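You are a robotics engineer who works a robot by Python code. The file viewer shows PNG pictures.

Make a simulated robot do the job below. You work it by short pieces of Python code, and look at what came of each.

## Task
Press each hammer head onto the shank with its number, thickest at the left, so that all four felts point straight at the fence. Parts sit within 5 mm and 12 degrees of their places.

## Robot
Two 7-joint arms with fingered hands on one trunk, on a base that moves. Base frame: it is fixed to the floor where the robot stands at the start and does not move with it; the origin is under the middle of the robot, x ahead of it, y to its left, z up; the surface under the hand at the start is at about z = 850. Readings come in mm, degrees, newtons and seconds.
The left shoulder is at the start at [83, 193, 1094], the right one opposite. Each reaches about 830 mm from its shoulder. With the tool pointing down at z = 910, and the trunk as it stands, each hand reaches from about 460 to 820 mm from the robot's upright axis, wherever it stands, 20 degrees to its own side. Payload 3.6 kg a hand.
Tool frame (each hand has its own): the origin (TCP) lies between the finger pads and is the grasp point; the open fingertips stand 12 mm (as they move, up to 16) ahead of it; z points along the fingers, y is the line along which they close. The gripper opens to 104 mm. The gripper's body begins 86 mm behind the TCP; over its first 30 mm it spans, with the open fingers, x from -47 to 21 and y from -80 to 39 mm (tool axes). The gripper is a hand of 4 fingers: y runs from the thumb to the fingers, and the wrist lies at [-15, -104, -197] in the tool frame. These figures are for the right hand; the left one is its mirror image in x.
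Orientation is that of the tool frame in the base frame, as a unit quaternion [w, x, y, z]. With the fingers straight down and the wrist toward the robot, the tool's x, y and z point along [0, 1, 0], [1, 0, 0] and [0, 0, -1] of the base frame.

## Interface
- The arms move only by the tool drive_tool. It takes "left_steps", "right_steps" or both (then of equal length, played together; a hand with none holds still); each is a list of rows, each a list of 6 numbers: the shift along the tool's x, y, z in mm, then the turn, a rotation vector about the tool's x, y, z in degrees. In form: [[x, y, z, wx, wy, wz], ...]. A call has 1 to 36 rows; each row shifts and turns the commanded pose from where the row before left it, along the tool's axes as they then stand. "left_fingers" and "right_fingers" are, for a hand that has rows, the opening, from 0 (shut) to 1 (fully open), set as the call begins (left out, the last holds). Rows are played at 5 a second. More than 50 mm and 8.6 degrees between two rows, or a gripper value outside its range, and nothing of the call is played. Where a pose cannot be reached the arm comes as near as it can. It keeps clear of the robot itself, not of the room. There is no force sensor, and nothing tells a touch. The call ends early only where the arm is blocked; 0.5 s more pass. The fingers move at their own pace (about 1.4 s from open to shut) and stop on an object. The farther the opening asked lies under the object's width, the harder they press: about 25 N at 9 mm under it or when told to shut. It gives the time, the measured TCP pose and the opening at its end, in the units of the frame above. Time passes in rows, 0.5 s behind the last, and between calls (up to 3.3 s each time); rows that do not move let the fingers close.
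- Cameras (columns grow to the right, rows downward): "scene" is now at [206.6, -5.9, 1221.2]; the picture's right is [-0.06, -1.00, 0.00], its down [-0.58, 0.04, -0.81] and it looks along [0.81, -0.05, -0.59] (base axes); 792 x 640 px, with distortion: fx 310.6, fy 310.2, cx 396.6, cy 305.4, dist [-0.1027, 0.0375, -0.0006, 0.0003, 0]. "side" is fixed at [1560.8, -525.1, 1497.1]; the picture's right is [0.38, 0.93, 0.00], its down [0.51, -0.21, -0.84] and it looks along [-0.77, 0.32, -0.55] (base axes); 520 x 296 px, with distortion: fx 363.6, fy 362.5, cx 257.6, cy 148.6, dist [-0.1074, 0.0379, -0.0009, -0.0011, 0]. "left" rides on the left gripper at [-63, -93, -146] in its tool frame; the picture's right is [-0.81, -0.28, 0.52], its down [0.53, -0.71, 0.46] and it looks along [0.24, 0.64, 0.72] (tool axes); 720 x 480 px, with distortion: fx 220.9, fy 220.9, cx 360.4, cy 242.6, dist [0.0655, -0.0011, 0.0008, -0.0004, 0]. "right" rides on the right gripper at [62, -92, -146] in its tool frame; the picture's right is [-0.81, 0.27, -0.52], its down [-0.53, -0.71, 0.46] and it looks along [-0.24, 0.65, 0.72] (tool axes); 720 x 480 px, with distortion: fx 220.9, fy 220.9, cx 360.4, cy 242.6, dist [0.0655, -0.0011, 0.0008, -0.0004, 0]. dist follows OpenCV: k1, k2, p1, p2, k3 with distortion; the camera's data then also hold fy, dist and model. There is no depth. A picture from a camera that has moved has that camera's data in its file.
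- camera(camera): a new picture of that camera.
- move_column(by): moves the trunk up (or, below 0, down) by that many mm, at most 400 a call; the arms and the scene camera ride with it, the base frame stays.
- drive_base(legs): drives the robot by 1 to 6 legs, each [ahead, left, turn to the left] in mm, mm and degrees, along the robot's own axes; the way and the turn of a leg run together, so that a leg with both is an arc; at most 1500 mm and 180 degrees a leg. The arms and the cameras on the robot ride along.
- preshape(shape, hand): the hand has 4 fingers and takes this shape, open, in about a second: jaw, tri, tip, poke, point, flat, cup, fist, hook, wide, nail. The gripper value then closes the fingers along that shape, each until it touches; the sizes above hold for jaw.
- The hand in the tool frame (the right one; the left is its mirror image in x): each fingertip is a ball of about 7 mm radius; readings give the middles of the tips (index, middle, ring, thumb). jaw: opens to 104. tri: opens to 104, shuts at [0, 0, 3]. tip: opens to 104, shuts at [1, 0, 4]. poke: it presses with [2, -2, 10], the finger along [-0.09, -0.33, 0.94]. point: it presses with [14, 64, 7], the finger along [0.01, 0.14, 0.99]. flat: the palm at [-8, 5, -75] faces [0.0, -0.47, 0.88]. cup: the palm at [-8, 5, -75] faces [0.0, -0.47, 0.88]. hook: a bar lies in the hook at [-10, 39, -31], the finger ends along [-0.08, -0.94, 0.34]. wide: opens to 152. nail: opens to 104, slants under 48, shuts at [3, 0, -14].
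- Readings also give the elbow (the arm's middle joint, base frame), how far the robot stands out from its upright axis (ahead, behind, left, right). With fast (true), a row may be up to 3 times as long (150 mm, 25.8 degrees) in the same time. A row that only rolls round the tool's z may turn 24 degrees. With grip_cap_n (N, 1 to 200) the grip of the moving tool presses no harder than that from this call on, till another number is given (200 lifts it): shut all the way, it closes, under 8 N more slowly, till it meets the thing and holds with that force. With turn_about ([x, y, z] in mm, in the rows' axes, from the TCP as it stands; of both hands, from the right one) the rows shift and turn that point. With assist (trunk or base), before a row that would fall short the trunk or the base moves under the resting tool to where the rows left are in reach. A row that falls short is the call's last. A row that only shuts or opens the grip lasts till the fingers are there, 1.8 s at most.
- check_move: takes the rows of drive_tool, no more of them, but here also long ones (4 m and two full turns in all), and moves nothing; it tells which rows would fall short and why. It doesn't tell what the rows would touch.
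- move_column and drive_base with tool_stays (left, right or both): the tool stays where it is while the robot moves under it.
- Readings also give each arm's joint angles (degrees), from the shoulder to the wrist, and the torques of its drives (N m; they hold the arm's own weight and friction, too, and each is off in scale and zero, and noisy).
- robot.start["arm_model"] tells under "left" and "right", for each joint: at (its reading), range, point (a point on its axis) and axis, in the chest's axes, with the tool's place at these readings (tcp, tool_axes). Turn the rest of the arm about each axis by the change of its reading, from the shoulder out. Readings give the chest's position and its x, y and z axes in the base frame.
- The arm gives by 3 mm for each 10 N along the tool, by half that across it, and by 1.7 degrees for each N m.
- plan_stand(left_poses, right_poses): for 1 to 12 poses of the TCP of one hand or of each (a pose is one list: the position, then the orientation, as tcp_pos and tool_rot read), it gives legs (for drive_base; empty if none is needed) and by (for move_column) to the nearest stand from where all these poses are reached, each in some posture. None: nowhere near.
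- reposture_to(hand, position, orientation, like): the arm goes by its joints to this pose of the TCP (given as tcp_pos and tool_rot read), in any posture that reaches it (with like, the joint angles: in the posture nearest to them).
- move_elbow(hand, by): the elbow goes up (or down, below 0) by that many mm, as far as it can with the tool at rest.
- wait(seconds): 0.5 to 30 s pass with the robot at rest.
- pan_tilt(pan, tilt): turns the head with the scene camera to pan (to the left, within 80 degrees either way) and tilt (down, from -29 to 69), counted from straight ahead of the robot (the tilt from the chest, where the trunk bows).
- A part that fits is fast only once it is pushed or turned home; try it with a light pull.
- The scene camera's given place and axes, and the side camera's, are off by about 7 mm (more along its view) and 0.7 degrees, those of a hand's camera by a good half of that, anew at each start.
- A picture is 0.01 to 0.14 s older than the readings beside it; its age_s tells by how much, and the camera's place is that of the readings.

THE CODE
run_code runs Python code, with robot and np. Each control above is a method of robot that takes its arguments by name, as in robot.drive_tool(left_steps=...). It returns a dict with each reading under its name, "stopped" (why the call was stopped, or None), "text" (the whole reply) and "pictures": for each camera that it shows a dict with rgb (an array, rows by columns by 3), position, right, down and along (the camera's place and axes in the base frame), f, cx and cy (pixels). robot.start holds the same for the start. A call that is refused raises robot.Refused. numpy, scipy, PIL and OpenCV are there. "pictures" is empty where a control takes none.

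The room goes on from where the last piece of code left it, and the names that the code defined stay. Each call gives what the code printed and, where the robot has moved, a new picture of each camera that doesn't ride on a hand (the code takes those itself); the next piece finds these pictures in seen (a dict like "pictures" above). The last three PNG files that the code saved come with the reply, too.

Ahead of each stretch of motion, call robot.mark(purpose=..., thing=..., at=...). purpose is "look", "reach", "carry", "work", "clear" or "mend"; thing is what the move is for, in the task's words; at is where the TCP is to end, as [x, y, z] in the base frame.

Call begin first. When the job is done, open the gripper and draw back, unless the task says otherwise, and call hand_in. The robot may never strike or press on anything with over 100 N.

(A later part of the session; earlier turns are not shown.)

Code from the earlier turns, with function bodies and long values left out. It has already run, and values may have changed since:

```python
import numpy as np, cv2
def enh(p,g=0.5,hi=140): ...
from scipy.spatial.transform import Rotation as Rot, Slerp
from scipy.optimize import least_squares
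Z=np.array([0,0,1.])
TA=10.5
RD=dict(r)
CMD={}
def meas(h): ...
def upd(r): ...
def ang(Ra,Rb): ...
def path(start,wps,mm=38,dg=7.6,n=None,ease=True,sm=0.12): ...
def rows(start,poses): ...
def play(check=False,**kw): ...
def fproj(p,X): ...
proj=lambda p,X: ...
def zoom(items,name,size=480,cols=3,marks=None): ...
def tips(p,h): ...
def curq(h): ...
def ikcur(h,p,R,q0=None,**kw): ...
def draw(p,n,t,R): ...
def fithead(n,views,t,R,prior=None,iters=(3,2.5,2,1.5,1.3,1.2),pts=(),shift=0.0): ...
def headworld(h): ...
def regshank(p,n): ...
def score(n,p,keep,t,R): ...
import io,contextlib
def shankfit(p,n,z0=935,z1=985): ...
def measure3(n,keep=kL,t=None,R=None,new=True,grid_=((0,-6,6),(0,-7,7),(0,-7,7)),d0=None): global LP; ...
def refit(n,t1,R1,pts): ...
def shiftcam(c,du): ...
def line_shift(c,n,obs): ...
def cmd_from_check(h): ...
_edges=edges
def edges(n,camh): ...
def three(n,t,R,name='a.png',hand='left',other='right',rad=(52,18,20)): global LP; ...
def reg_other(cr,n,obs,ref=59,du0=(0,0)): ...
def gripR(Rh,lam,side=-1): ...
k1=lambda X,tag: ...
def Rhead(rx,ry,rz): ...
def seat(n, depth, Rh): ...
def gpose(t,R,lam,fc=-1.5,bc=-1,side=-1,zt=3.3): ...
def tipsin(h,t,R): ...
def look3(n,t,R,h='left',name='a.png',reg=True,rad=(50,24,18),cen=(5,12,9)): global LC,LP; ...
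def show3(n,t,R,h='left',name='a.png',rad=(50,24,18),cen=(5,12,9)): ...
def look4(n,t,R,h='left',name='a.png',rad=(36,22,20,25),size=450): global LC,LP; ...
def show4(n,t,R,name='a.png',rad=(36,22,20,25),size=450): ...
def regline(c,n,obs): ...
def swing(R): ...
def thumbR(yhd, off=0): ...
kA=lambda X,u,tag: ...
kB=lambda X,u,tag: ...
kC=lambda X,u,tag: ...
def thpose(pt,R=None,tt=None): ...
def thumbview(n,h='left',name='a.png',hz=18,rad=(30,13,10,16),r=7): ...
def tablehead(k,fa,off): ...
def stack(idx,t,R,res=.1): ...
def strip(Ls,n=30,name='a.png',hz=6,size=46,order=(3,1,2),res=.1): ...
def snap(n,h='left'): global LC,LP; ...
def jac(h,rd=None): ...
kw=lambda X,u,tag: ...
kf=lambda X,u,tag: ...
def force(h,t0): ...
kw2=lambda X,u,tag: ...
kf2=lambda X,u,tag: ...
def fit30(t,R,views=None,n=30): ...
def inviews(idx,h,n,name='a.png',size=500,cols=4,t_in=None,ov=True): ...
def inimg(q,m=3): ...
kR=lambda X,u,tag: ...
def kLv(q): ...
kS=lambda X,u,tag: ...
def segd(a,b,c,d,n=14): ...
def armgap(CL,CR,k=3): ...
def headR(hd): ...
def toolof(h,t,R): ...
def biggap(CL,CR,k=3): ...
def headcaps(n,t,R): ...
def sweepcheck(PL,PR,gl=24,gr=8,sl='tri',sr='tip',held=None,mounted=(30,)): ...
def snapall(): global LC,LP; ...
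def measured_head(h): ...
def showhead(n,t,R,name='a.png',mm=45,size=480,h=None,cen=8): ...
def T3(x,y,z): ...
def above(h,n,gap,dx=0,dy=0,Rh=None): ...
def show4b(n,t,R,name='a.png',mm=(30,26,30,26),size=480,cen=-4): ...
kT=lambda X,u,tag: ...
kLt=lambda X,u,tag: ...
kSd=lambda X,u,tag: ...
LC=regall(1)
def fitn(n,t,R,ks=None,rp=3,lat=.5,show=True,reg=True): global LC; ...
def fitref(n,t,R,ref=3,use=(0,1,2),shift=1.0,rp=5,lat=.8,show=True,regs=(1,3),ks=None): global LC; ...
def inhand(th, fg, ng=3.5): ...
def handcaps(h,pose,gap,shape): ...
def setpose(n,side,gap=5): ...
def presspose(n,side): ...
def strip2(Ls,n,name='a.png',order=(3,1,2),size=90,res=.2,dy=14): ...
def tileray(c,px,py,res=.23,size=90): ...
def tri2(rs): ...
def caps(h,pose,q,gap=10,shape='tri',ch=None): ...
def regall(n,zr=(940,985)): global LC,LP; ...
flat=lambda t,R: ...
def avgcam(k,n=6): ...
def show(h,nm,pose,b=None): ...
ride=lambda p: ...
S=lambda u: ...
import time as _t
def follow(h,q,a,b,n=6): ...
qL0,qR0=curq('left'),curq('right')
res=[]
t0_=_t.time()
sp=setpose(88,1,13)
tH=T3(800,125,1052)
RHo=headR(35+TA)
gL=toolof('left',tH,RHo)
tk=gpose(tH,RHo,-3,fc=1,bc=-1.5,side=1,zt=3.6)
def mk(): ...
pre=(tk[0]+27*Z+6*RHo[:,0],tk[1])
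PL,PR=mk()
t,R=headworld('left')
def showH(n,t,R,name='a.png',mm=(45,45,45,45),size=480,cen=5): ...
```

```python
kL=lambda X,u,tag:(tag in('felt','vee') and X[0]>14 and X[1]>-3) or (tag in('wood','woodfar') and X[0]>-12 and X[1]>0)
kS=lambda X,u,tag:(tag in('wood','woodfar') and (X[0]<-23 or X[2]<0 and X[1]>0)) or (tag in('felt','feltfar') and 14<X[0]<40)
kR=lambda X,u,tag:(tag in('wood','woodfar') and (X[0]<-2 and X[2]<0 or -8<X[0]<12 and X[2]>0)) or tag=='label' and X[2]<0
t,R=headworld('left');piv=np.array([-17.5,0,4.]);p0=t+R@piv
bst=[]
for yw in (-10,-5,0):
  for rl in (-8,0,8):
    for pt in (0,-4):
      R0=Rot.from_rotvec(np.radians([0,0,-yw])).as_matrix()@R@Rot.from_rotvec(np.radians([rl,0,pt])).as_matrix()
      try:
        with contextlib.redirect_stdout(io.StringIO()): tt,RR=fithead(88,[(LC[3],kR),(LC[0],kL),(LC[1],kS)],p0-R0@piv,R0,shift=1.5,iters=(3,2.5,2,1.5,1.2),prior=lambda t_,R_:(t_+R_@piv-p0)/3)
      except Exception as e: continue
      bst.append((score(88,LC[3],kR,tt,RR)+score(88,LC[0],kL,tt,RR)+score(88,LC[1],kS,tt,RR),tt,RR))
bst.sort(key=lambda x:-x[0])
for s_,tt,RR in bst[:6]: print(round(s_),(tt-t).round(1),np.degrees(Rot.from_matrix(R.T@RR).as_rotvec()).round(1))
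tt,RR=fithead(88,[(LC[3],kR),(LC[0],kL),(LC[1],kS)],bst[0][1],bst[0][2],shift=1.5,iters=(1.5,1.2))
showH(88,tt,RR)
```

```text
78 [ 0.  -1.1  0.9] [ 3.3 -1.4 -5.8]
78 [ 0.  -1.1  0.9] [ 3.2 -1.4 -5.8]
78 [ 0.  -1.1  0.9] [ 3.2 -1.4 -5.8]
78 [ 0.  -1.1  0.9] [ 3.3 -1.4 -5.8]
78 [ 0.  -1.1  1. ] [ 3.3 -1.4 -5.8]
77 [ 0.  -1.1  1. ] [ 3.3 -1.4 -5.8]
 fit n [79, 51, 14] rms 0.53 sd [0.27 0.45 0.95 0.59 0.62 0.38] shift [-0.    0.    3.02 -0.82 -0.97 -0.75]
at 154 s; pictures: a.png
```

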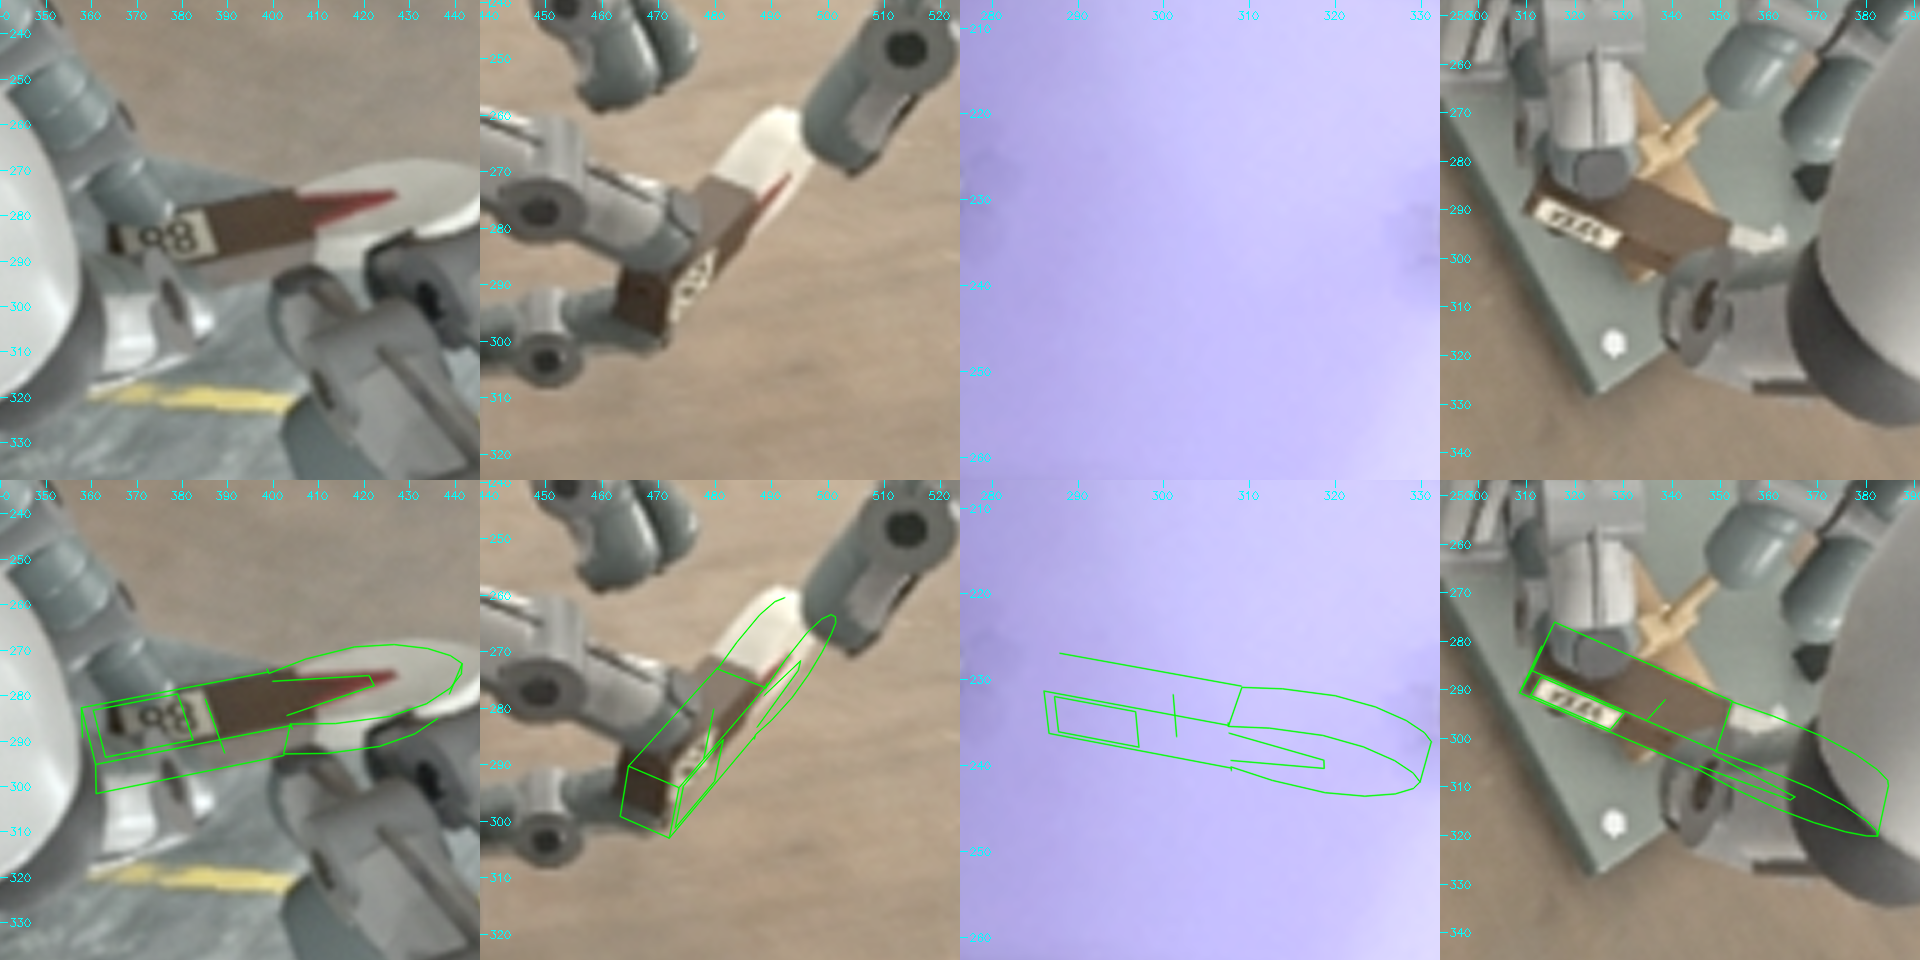

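```python
it=[(enh(LC[0],.7,225),(408,280),48),(enh(LC[1],.7,225),(480,279),24),(enh(LC[3],.7,225),(337,293),32)]
zoom(it,'a.png',660,3)
```

```text
at 154 s; pictures: a.png
```

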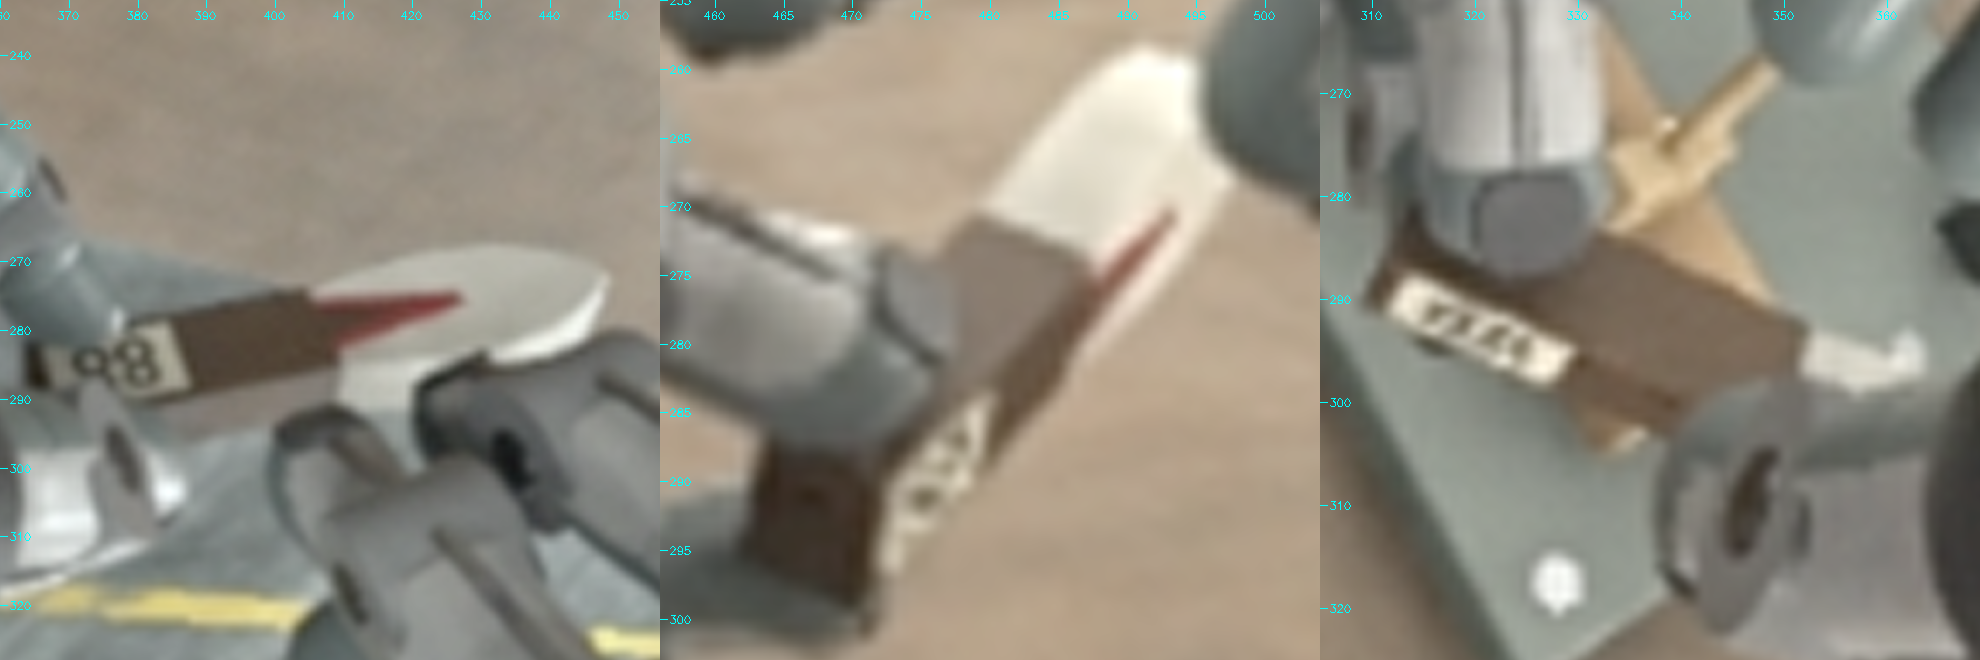

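```python
print([ (a,b) for a,b,tg in _edges(88,np.array([0,0,100.])) if tg=='label'])
def pnp2(V,t,R,sh=1.5):
    # V: list of (cam,[(X,uv),...]); first cam fixed, others may shift in the image
    def res(x):
        R2=Rot.from_rotvec(np.radians(x[3:6])).as_matrix()@R;t2=t+x[:3];s=np.vstack([[0,0],x[6:].reshape(-1,2)]);r=[]
        for i,(c,pts) in enumerate(V):
            X=np.array([p[0] for p in pts],float);U=np.array([p[1] for p in pts]);r.append(((fproj(c,X@R2.T+t2)+s[i]-U)/.5).ravel())
            r.append(s[i]/(sh*c['f']/np.linalg.norm(t-c['position'])))
        return np.concatenate(r)
    s=least_squares(res,np.zeros(4+2*len(V)),loss='soft_l1');sd=np.sqrt(np.diag(np.linalg.inv(s.jac.T@s.jac)))[:6]
    print('rms %.2f'%np.sqrt(np.mean(s.fun**2)),'sd',sd.round(2),'shifts',s.x[6:].round(1))
    return t+s.x[:3],Rot.from_rotvec(np.radians(s.x[3:6])).as_matrix()@R,s.x[6:].reshape(-1,2)
vL=[((12,-6,5),(409.5,284.7)),((12,-6,-5),(409.2,290.5)),((12,6,5),(404.4,274.0)),((30,0,5),(427.2,275.3)),((48,0,5),(448.4,272.3)),((-6.6,5,5),(385,278.8)),((-6.6,-5,5),(387.6,288.1))]
vS=[((12,-6,5),(478.9,270.4)),((12,-6,-5),(487.6,273.5)),((30,0,-5),(493.4,270.1)),((-24,6,-5),(471.1,299.5)),((-24,6,5),(462,295.7)),((-6.6,-5,-5),(480.1,283.5)),((-22.6,5,-5),(472.3,297))]
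vR=[((-22.6,-5,-5),(313.5,287.7)),((-22.6,5,-5),(311.6,291.3)),((-6.6,-5,-5),(329.5,294.8)),((-6.6,5,-5),(327.5,298.4)),((12,-6,5),(352.3,292.2)),((-24,6,-5),(309.1,290.3))]
tt,RR,sh=pnp2([(LC[3],vR),(LC[0],vL),(LC[1],vS)],t,R)
print((tt-t).round(1),np.degrees(Rot.from_matrix(R.T@RR).as_rotvec()).round(1))
LC0_=list(LC);LC=[shiftcam(LC0_[0],sh[0]),shiftcam(LC0_[1],sh[1]),LC0_[2],LC0_[3]]
tt,RR=fithead(88,[(LC[3],kR),(LC[0],kL),(LC[1],kS)],tt,RR,shift=.7,iters=(1.5,1.2))
print((tt-t).round(1),np.degrees(Rot.from_matrix(R.T@RR).as_rotvec()).round(1))
print('left tips',((tips(LP[0],'left')-tt)@RR).round(1)[[0,3]],'right tips',((tips(LP[3],'right')-tt)@RR).round(1))
showH(88,tt,RR)
```

```text
[(array([-22.,   5.,   5.]), array([-6.,  5.,  5.])), (array([-6.,  5.,  5.]), array([-6., -5.,  5.])), (array([-6., -5.,  5.]), array([-22.,  -5.,   5.])), (array([-22.,  -5.,   5.]), array([-22.,   5.,   5.]))]
rms 1.20 sd [0.38 0.67 1.38 1.4  1.35 0.63] shifts [ 5.7  1.1 -0.6 -3.4]
[-0.2  0.6 -1.3] [ 3.2 -2.  -6.1]
 fit n [79, 69, 48] rms 0.47 sd [0.17 0.26 0.5  0.51 0.54 0.27] shift [-0.   -0.    0.33 -0.53  0.05 -0.3 ]
[-0.5 -0.1 -1.2] [ 3.  -1.4 -5.9]
left tips [[-14.8   7.2   6.4]
 [-15.8 -14.8   4.9]] right tips [[  2.2 -31.   22.9]
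 [ 19.8 -28.4  23. ]
 [ 44.4 -85.3  -2.3]
 [ 11.2 -33.  -18.2]]
at 154 s; pictures: a.png
```

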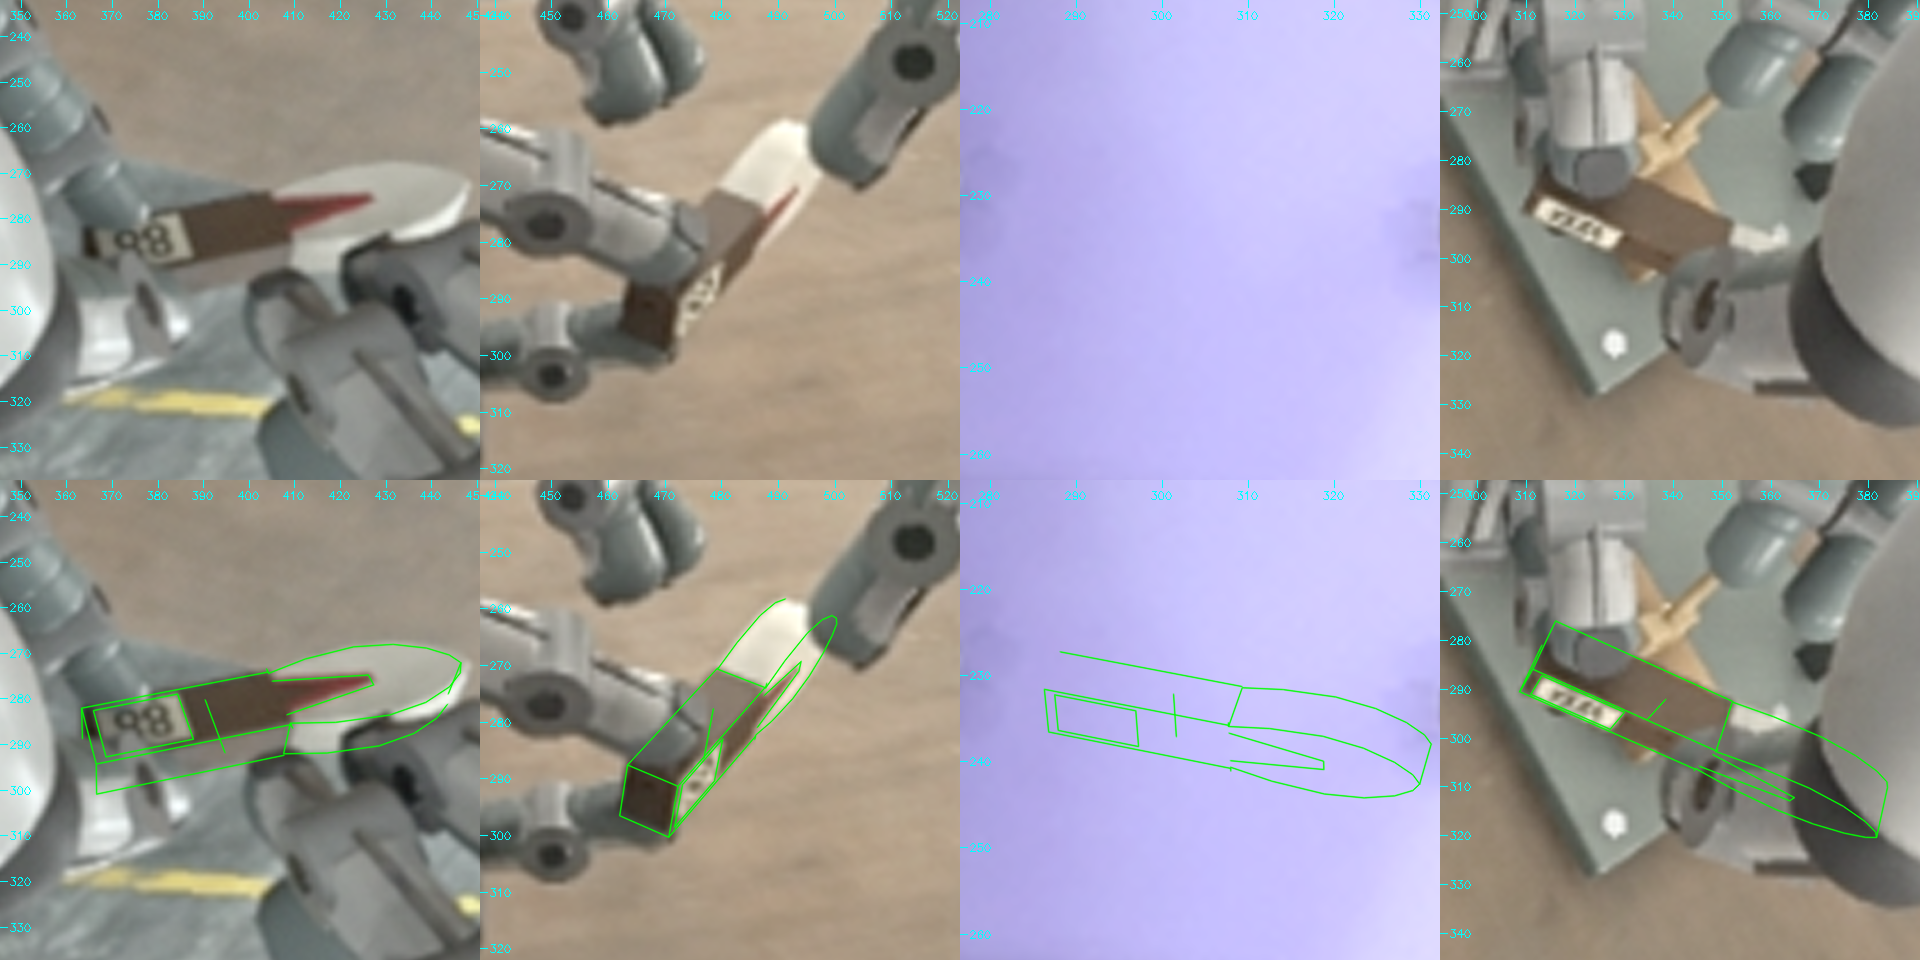

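```python
LC=list(LC0_)
TL=tips(LP[0],'left');TR=tips(LP[3],'right')
def balls(c,T): 
    o=[]
    for X in T:
        d=X-c['position'];d/=np.linalg.norm(d);u=np.cross(d,Z);u/=np.linalg.norm(u);v=np.cross(d,u);a=np.linspace(0,2*np.pi,25)
        o.append(fproj(c,X+7*(np.cos(a)[:,None]*u+np.sin(a)[:,None]*v)))
    return o
T=np.vstack([TL[[0,3]],TR[[0,1,3]]])
it=[(enh(LC[0],.7,225),(400,290),55),(enh(LC[1],.7,225),(480,275),38),(enh(LC[3],.7,225),(345,285),50)]
zoom([(a,b,c,balls(a,T)) for a,b,c in it],'a.png',660,3)
```

```text
at 154 s; pictures: a.png
```

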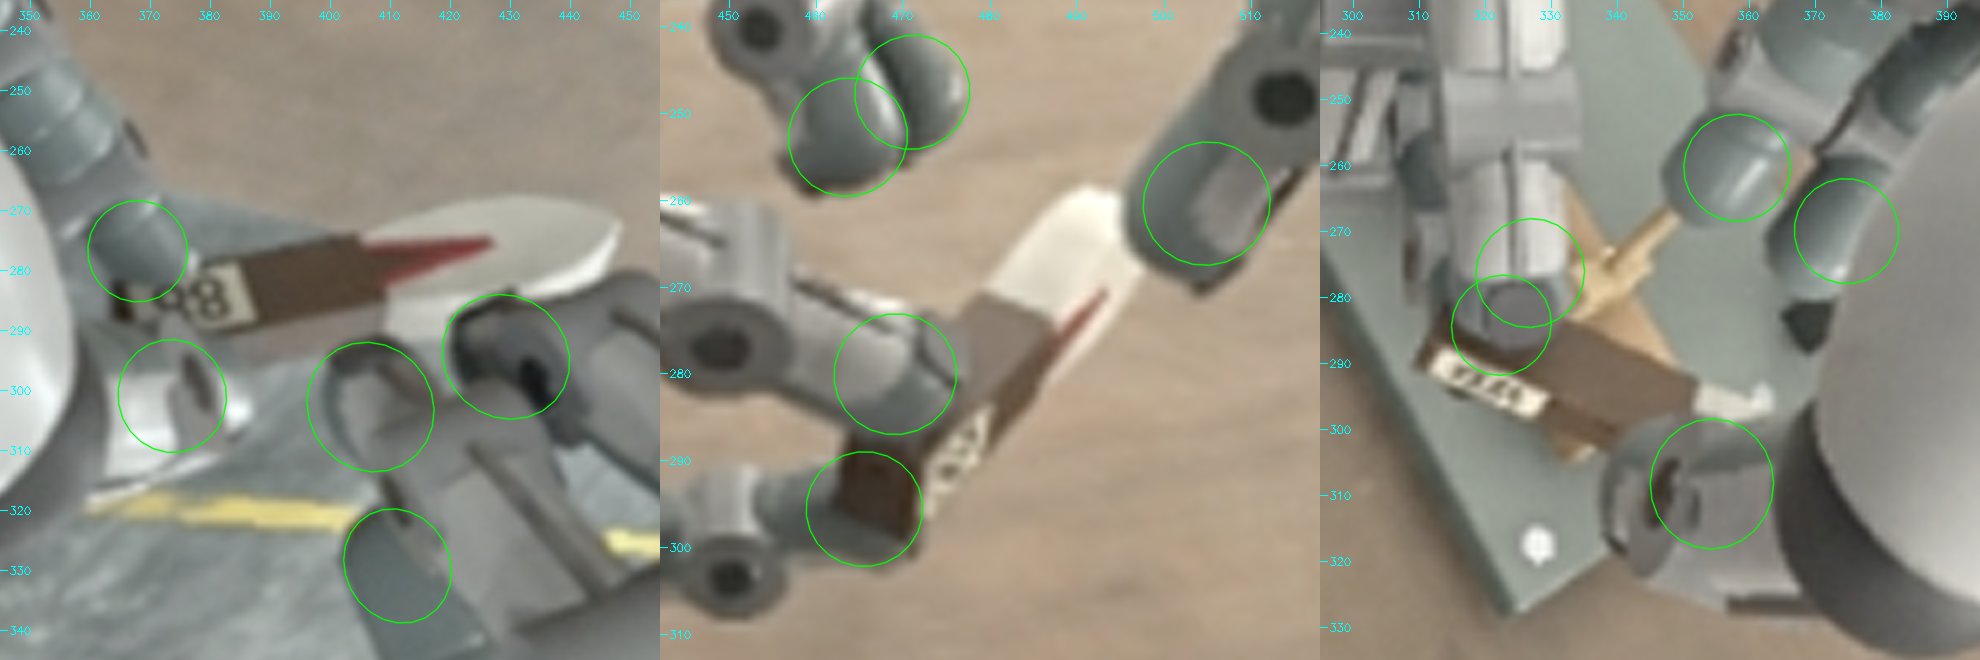

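```python
LC=[shiftcam(LC0_[0],np.array([1.5,0.])),shiftcam(LC0_[1],np.array([-.3,.3])),LC0_[2],shiftcam(LC0_[3],np.array([-2.5,.5]))]
tt,RR,sh=pnp2([(LC[1],vS),(LC[0],vL),(LC[3],vR)],t,R,sh=1.0)
LC=[shiftcam(LC[0],sh[0]),LC[1],LC[2],shiftcam(LC[3],sh[1])]
tt,RR=fithead(88,[(LC[1],kS),(LC[0],kL),(LC[3],kR)],tt,RR,shift=.7,iters=(1.5,1.2))
print((tt-t).round(1),np.degrees(Rot.from_matrix(R.T@RR).as_rotvec()).round(1))
print('left tips',((TL-tt)@RR).round(1)[[0,3]],'right tips',((TR-tt)@RR).round(1))
showH(88,tt,RR)
for fc in (0,1,2,3):
    tk=gpose(tt,RR,-3,fc=fc,bc=-1.2,side=1,zt=3.6)
    G=handcaps('left',meas('left'),9,'tip');print(fc,armgap(G,handcaps('right',tk,6,'tri'),2),armgap(G,handcaps('right',tk,25,'tri'),1))
```

```text
rms 1.08 sd [0.42 0.88 0.61 1.38 1.37 0.63] shifts [-0.   0.8 -1.7  1.1]
 fit n [49, 70, 79] rms 0.52 sd [0.25 0.47 0.43 0.53 0.55 0.26] shift [ 0.   -0.    0.64 -0.52 -0.67 -0.19]
[0.1 3.4 1.6] [ 3.2 -1.5 -6.8]
left tips [[-18.2   9.3   4.3]
 [-18.8 -12.7   2.8]] right tips [[ -0.5 -28.5  20.9]
 [ 17.  -25.7  20.9]
 [ 42.5 -82.3  -4.2]
 [  8.4 -30.6 -20.2]]
0 [(3, 'thumb', 'f0c'), (4, 'thumb', 'f0b')] [(8, 'thumb', 'f0c')]
1 [(3, 'thumb', 'f0c'), (5, 'thumb', 'f0b')] [(9, 'thumb', 'f0b')]
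2 [(4, 'thumb', 'f0c'), (6, 'thumb', 'f0b')] [(10, 'thumb', 'f0b')]
3 [(5, 'thumb', 'f0c'), (7, 'f0c', 'f0c')] [(10, 'thumb', 'f0c')]
at 154 s; pictures: a.png
```

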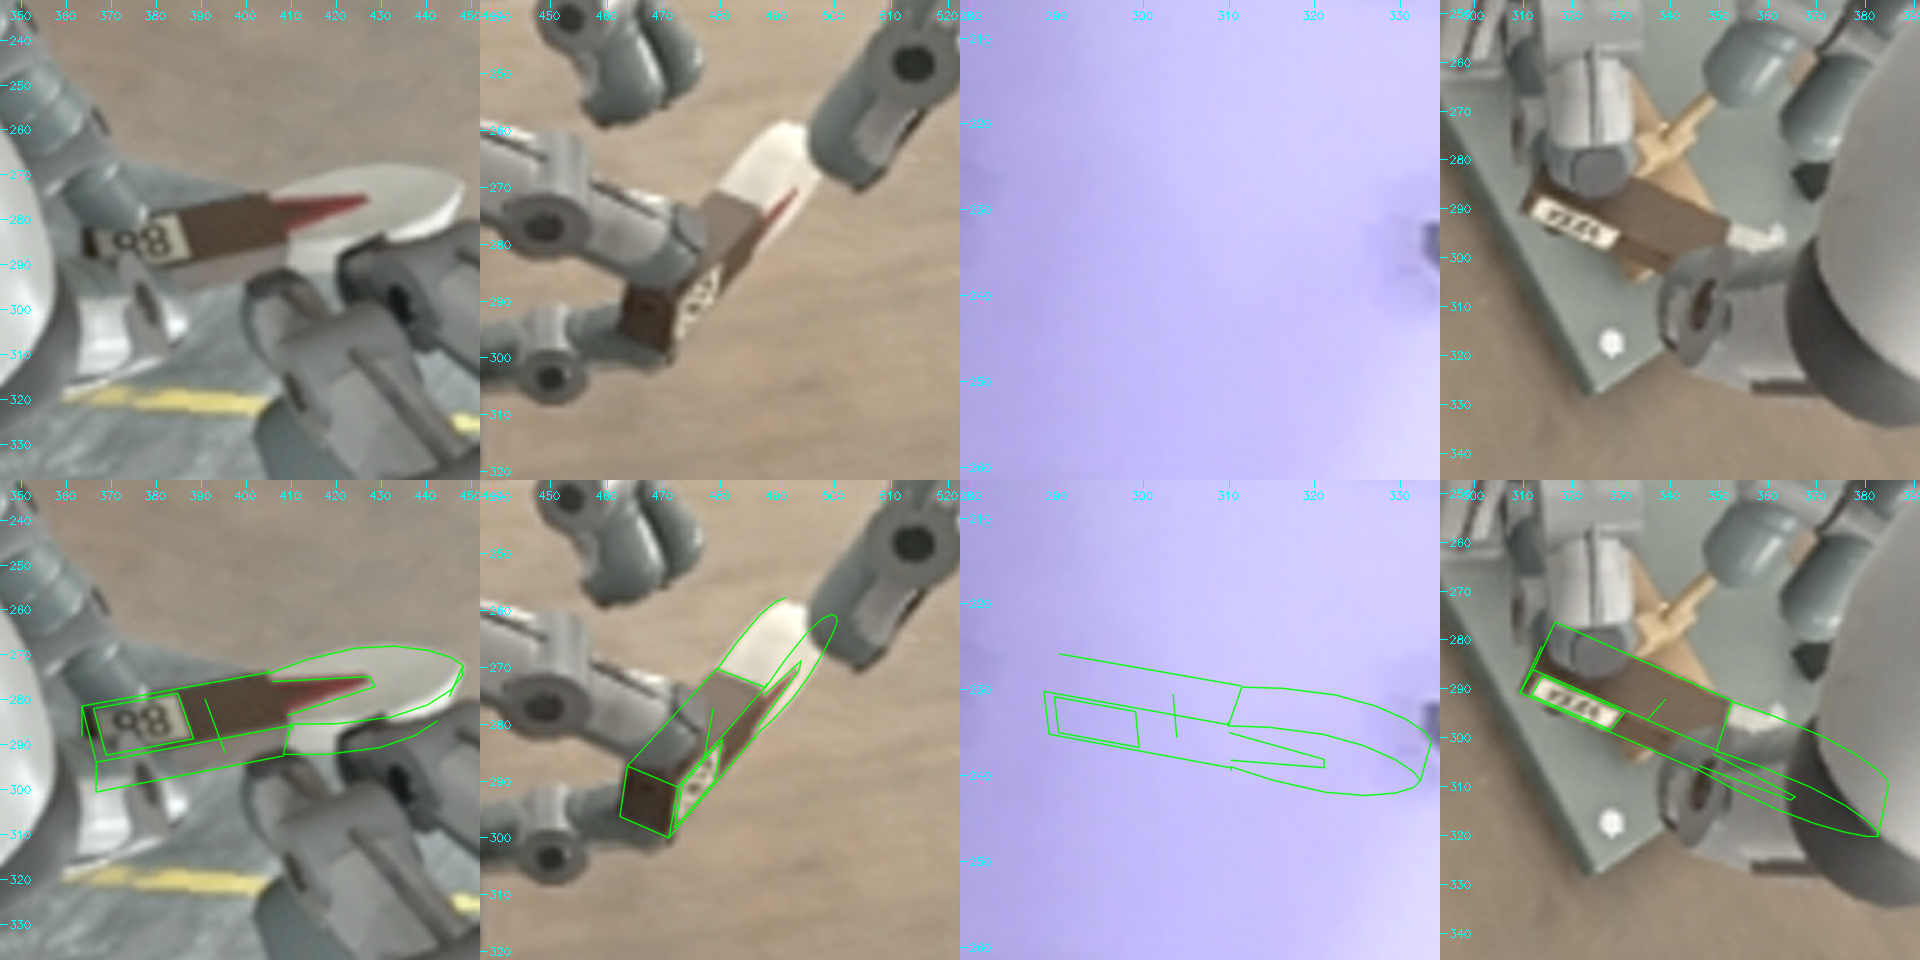

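```python
tk=gpose(tt,RR,-3,fc=0,bc=-1.2,side=1,zt=3.6);err=meas('right')[0]-CMD['right'][0]
tk=(tk[0]+1.2*RR[:,2]-.6*err,tk[1])
P=path(CMD['right'],[(tk[0]-12*RR[:,1]+2*RR[:,0],tk[1]),tk],n=4)
robot.mark(purpose='reach',thing='hammer head 88',at=[float(x) for x in tk[0]])
play(right=P)
snapall();LC0_=list(LC)
LC=[shiftcam(LC0_[0],np.array([1.5,0.])),shiftcam(LC0_[1],np.array([-.3,.3])),LC0_[2],shiftcam(LC0_[3],np.array([-3.5,1]))]
TL=tips(LP[0],'left');TR=tips(LP[3],'right');T=np.vstack([TL[[0,3]],TR[[0,1,3]]])
print('left tips',((TL-tt)@RR).round(1)[[0,3]],'right tips',((TR-tt)@RR).round(1))
it=[(enh(LC[0],.7,225),(400,285),50),(enh(LC[1],.7,225),(480,280),34),(enh(LC[3],.7,225),(345,285),50)]
zoom(it+[(a,b,c,balls(a,T)+draw(a,88,tt,RR)) for a,b,c in it],'a.png',620,3)
```

```text
t 154.9 rows 4 stopped None chest [1076.7, -719.9, 1107.2]
right tcp [1200.7 -300.5 1059.8] err [-0.65  1.64  2.62] ang 0.18 gap 25.1 q [142.0, 56.0, -83.0, 116.0, 97.0, -67.0, 15.0] elbow [1517.6, -532.0, 1166.3] tips [9.3, 19.6, 3.7] [-0.6, -21.3, 2.4] tq [10.68, -1.43, 6.6, -1.19, -0.23, 0.62, 0.12]
left tips [[-18.8   8.3   2.6]
 [-19.1 -13.    3.2]] right tips [[ -8.6  -2.9  21.3]
 [  9.1  -2.1  22.1]
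 [ 28.7 -59.8  -5.8]
 [  1.4  -3.6 -19.5]]
at 155 s; pictures: scene, side, a.png
```

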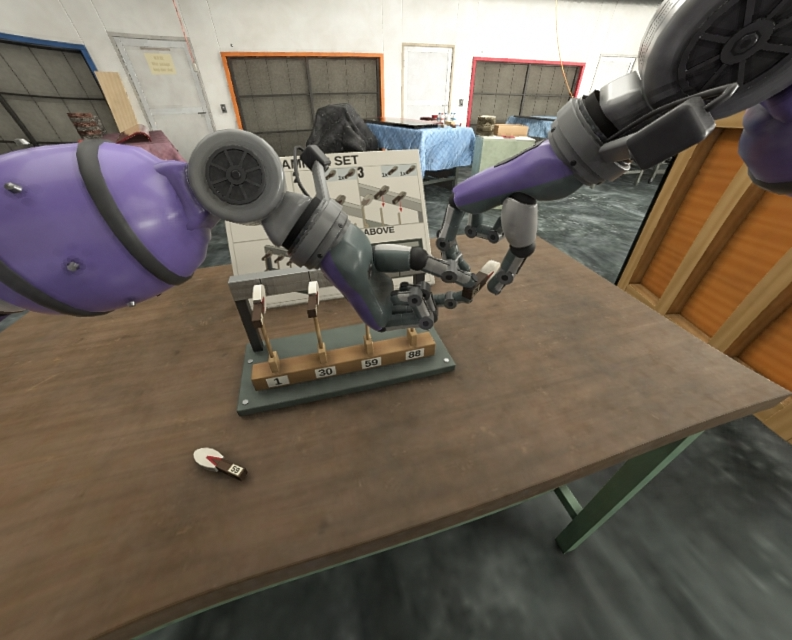

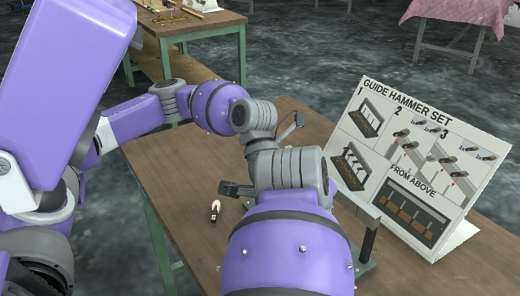

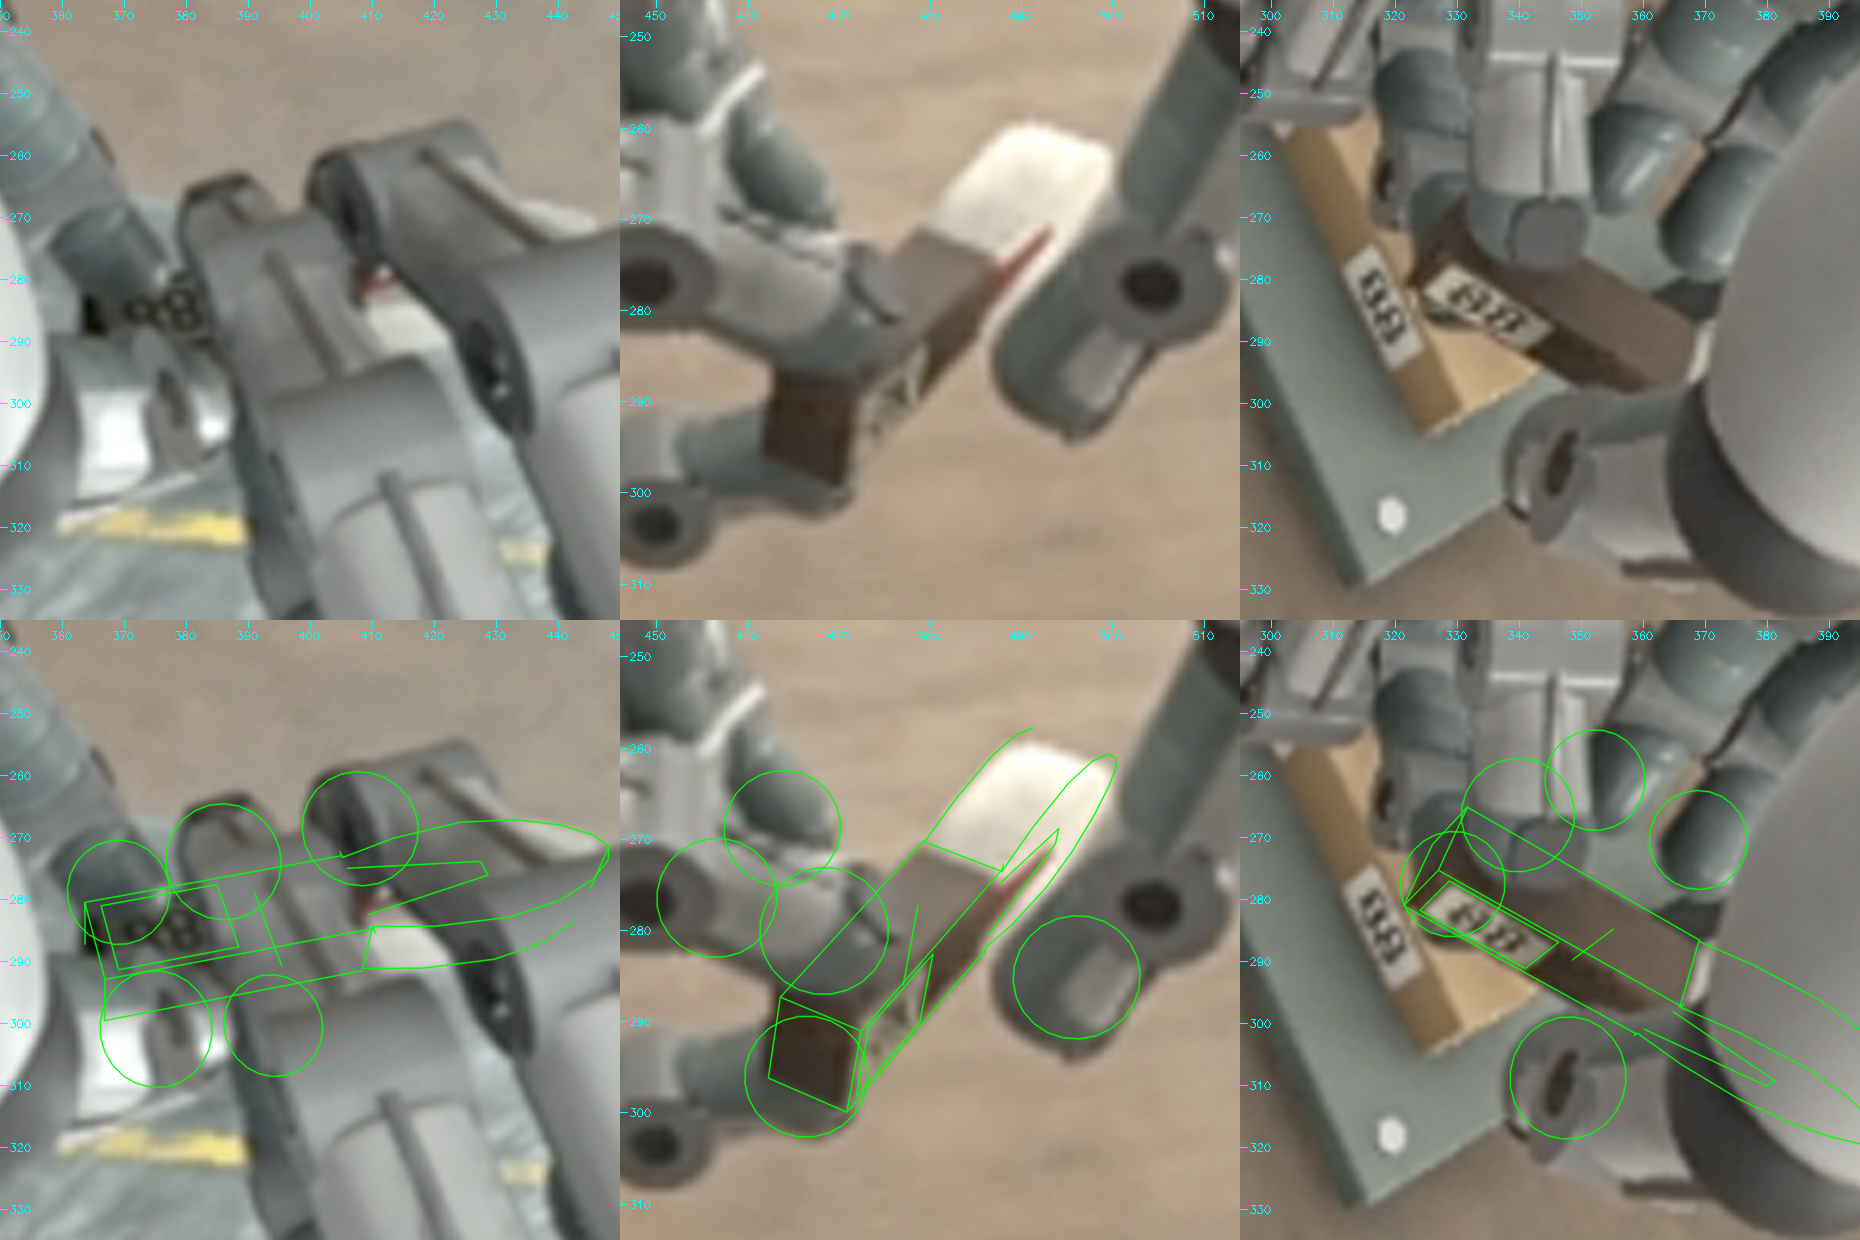

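```python
g=(CMD['right'][0]+.5*RR[:,1],CMD['right'][1])
play(right=[g,g,g],right_fingers=0.0,grip_cap_n=12)
print(RD['right_fingertips'],RD['left_fingertips'])
snapall();LC0_=list(LC)
TL=tips(LP[0],'left');TR=tips(LP[3],'right');T=np.vstack([TL[[0,3]],TR[[0,1,3]]])
print('left tips',((TL-tt)@RR).round(1)[[0,3]],'right tips',((TR-tt)@RR).round(1))
it=[(enh(LC[0],.7,225),(400,285),50),(enh(LC[1],.7,225),(480,280),34),(enh(LC[3],.7,225),(345,285),50)]
zoom(it+[(a,b,c,balls(a,T)+draw(a,88,tt,RR)) for a,b,c in it],'a.png',620,3)
```

```text
t 156.6 rows 3 stopped None chest [1076.8, -719.9, 1107.2]
right tcp [1200.6 -301.6 1058. ] err [-0.77  0.47  1.31] ang 0.21 gap 5.2 q [142.0, 56.0, -83.0, 116.0, 97.0, -67.0, 15.0] elbow [1517.6, -532.0, 1166.3] tips [9.0, 8.1, 3.8] [-0.6, -11.5, 3.0] tq [10.77, -1.44, 7.05, -1.0, -0.25, 0.72, 0.12]
[[9.0, 8.1, 3.8], [-9.4, 9.3, 4.7], [-25.3, -7.0, -58.6], [-0.6, -11.5, 3.0]] [[-3.0, 8.4, 4.7], [8.0, -3.3, -58.1], [24.6, -4.2, -66.3], [-2.3, -12.8, 2.6]]
left tips [[-18.8   8.3   2.3]
 [-19.1 -13.    2.9]] right tips [[ -9.4  -1.1   9.1]
 [  9.    0.8  10.3]
 [ 28.4 -61.5  -5.9]
 [  0.3  -1.4 -10.5]]
at 157 s; pictures: scene, side, a.png
```

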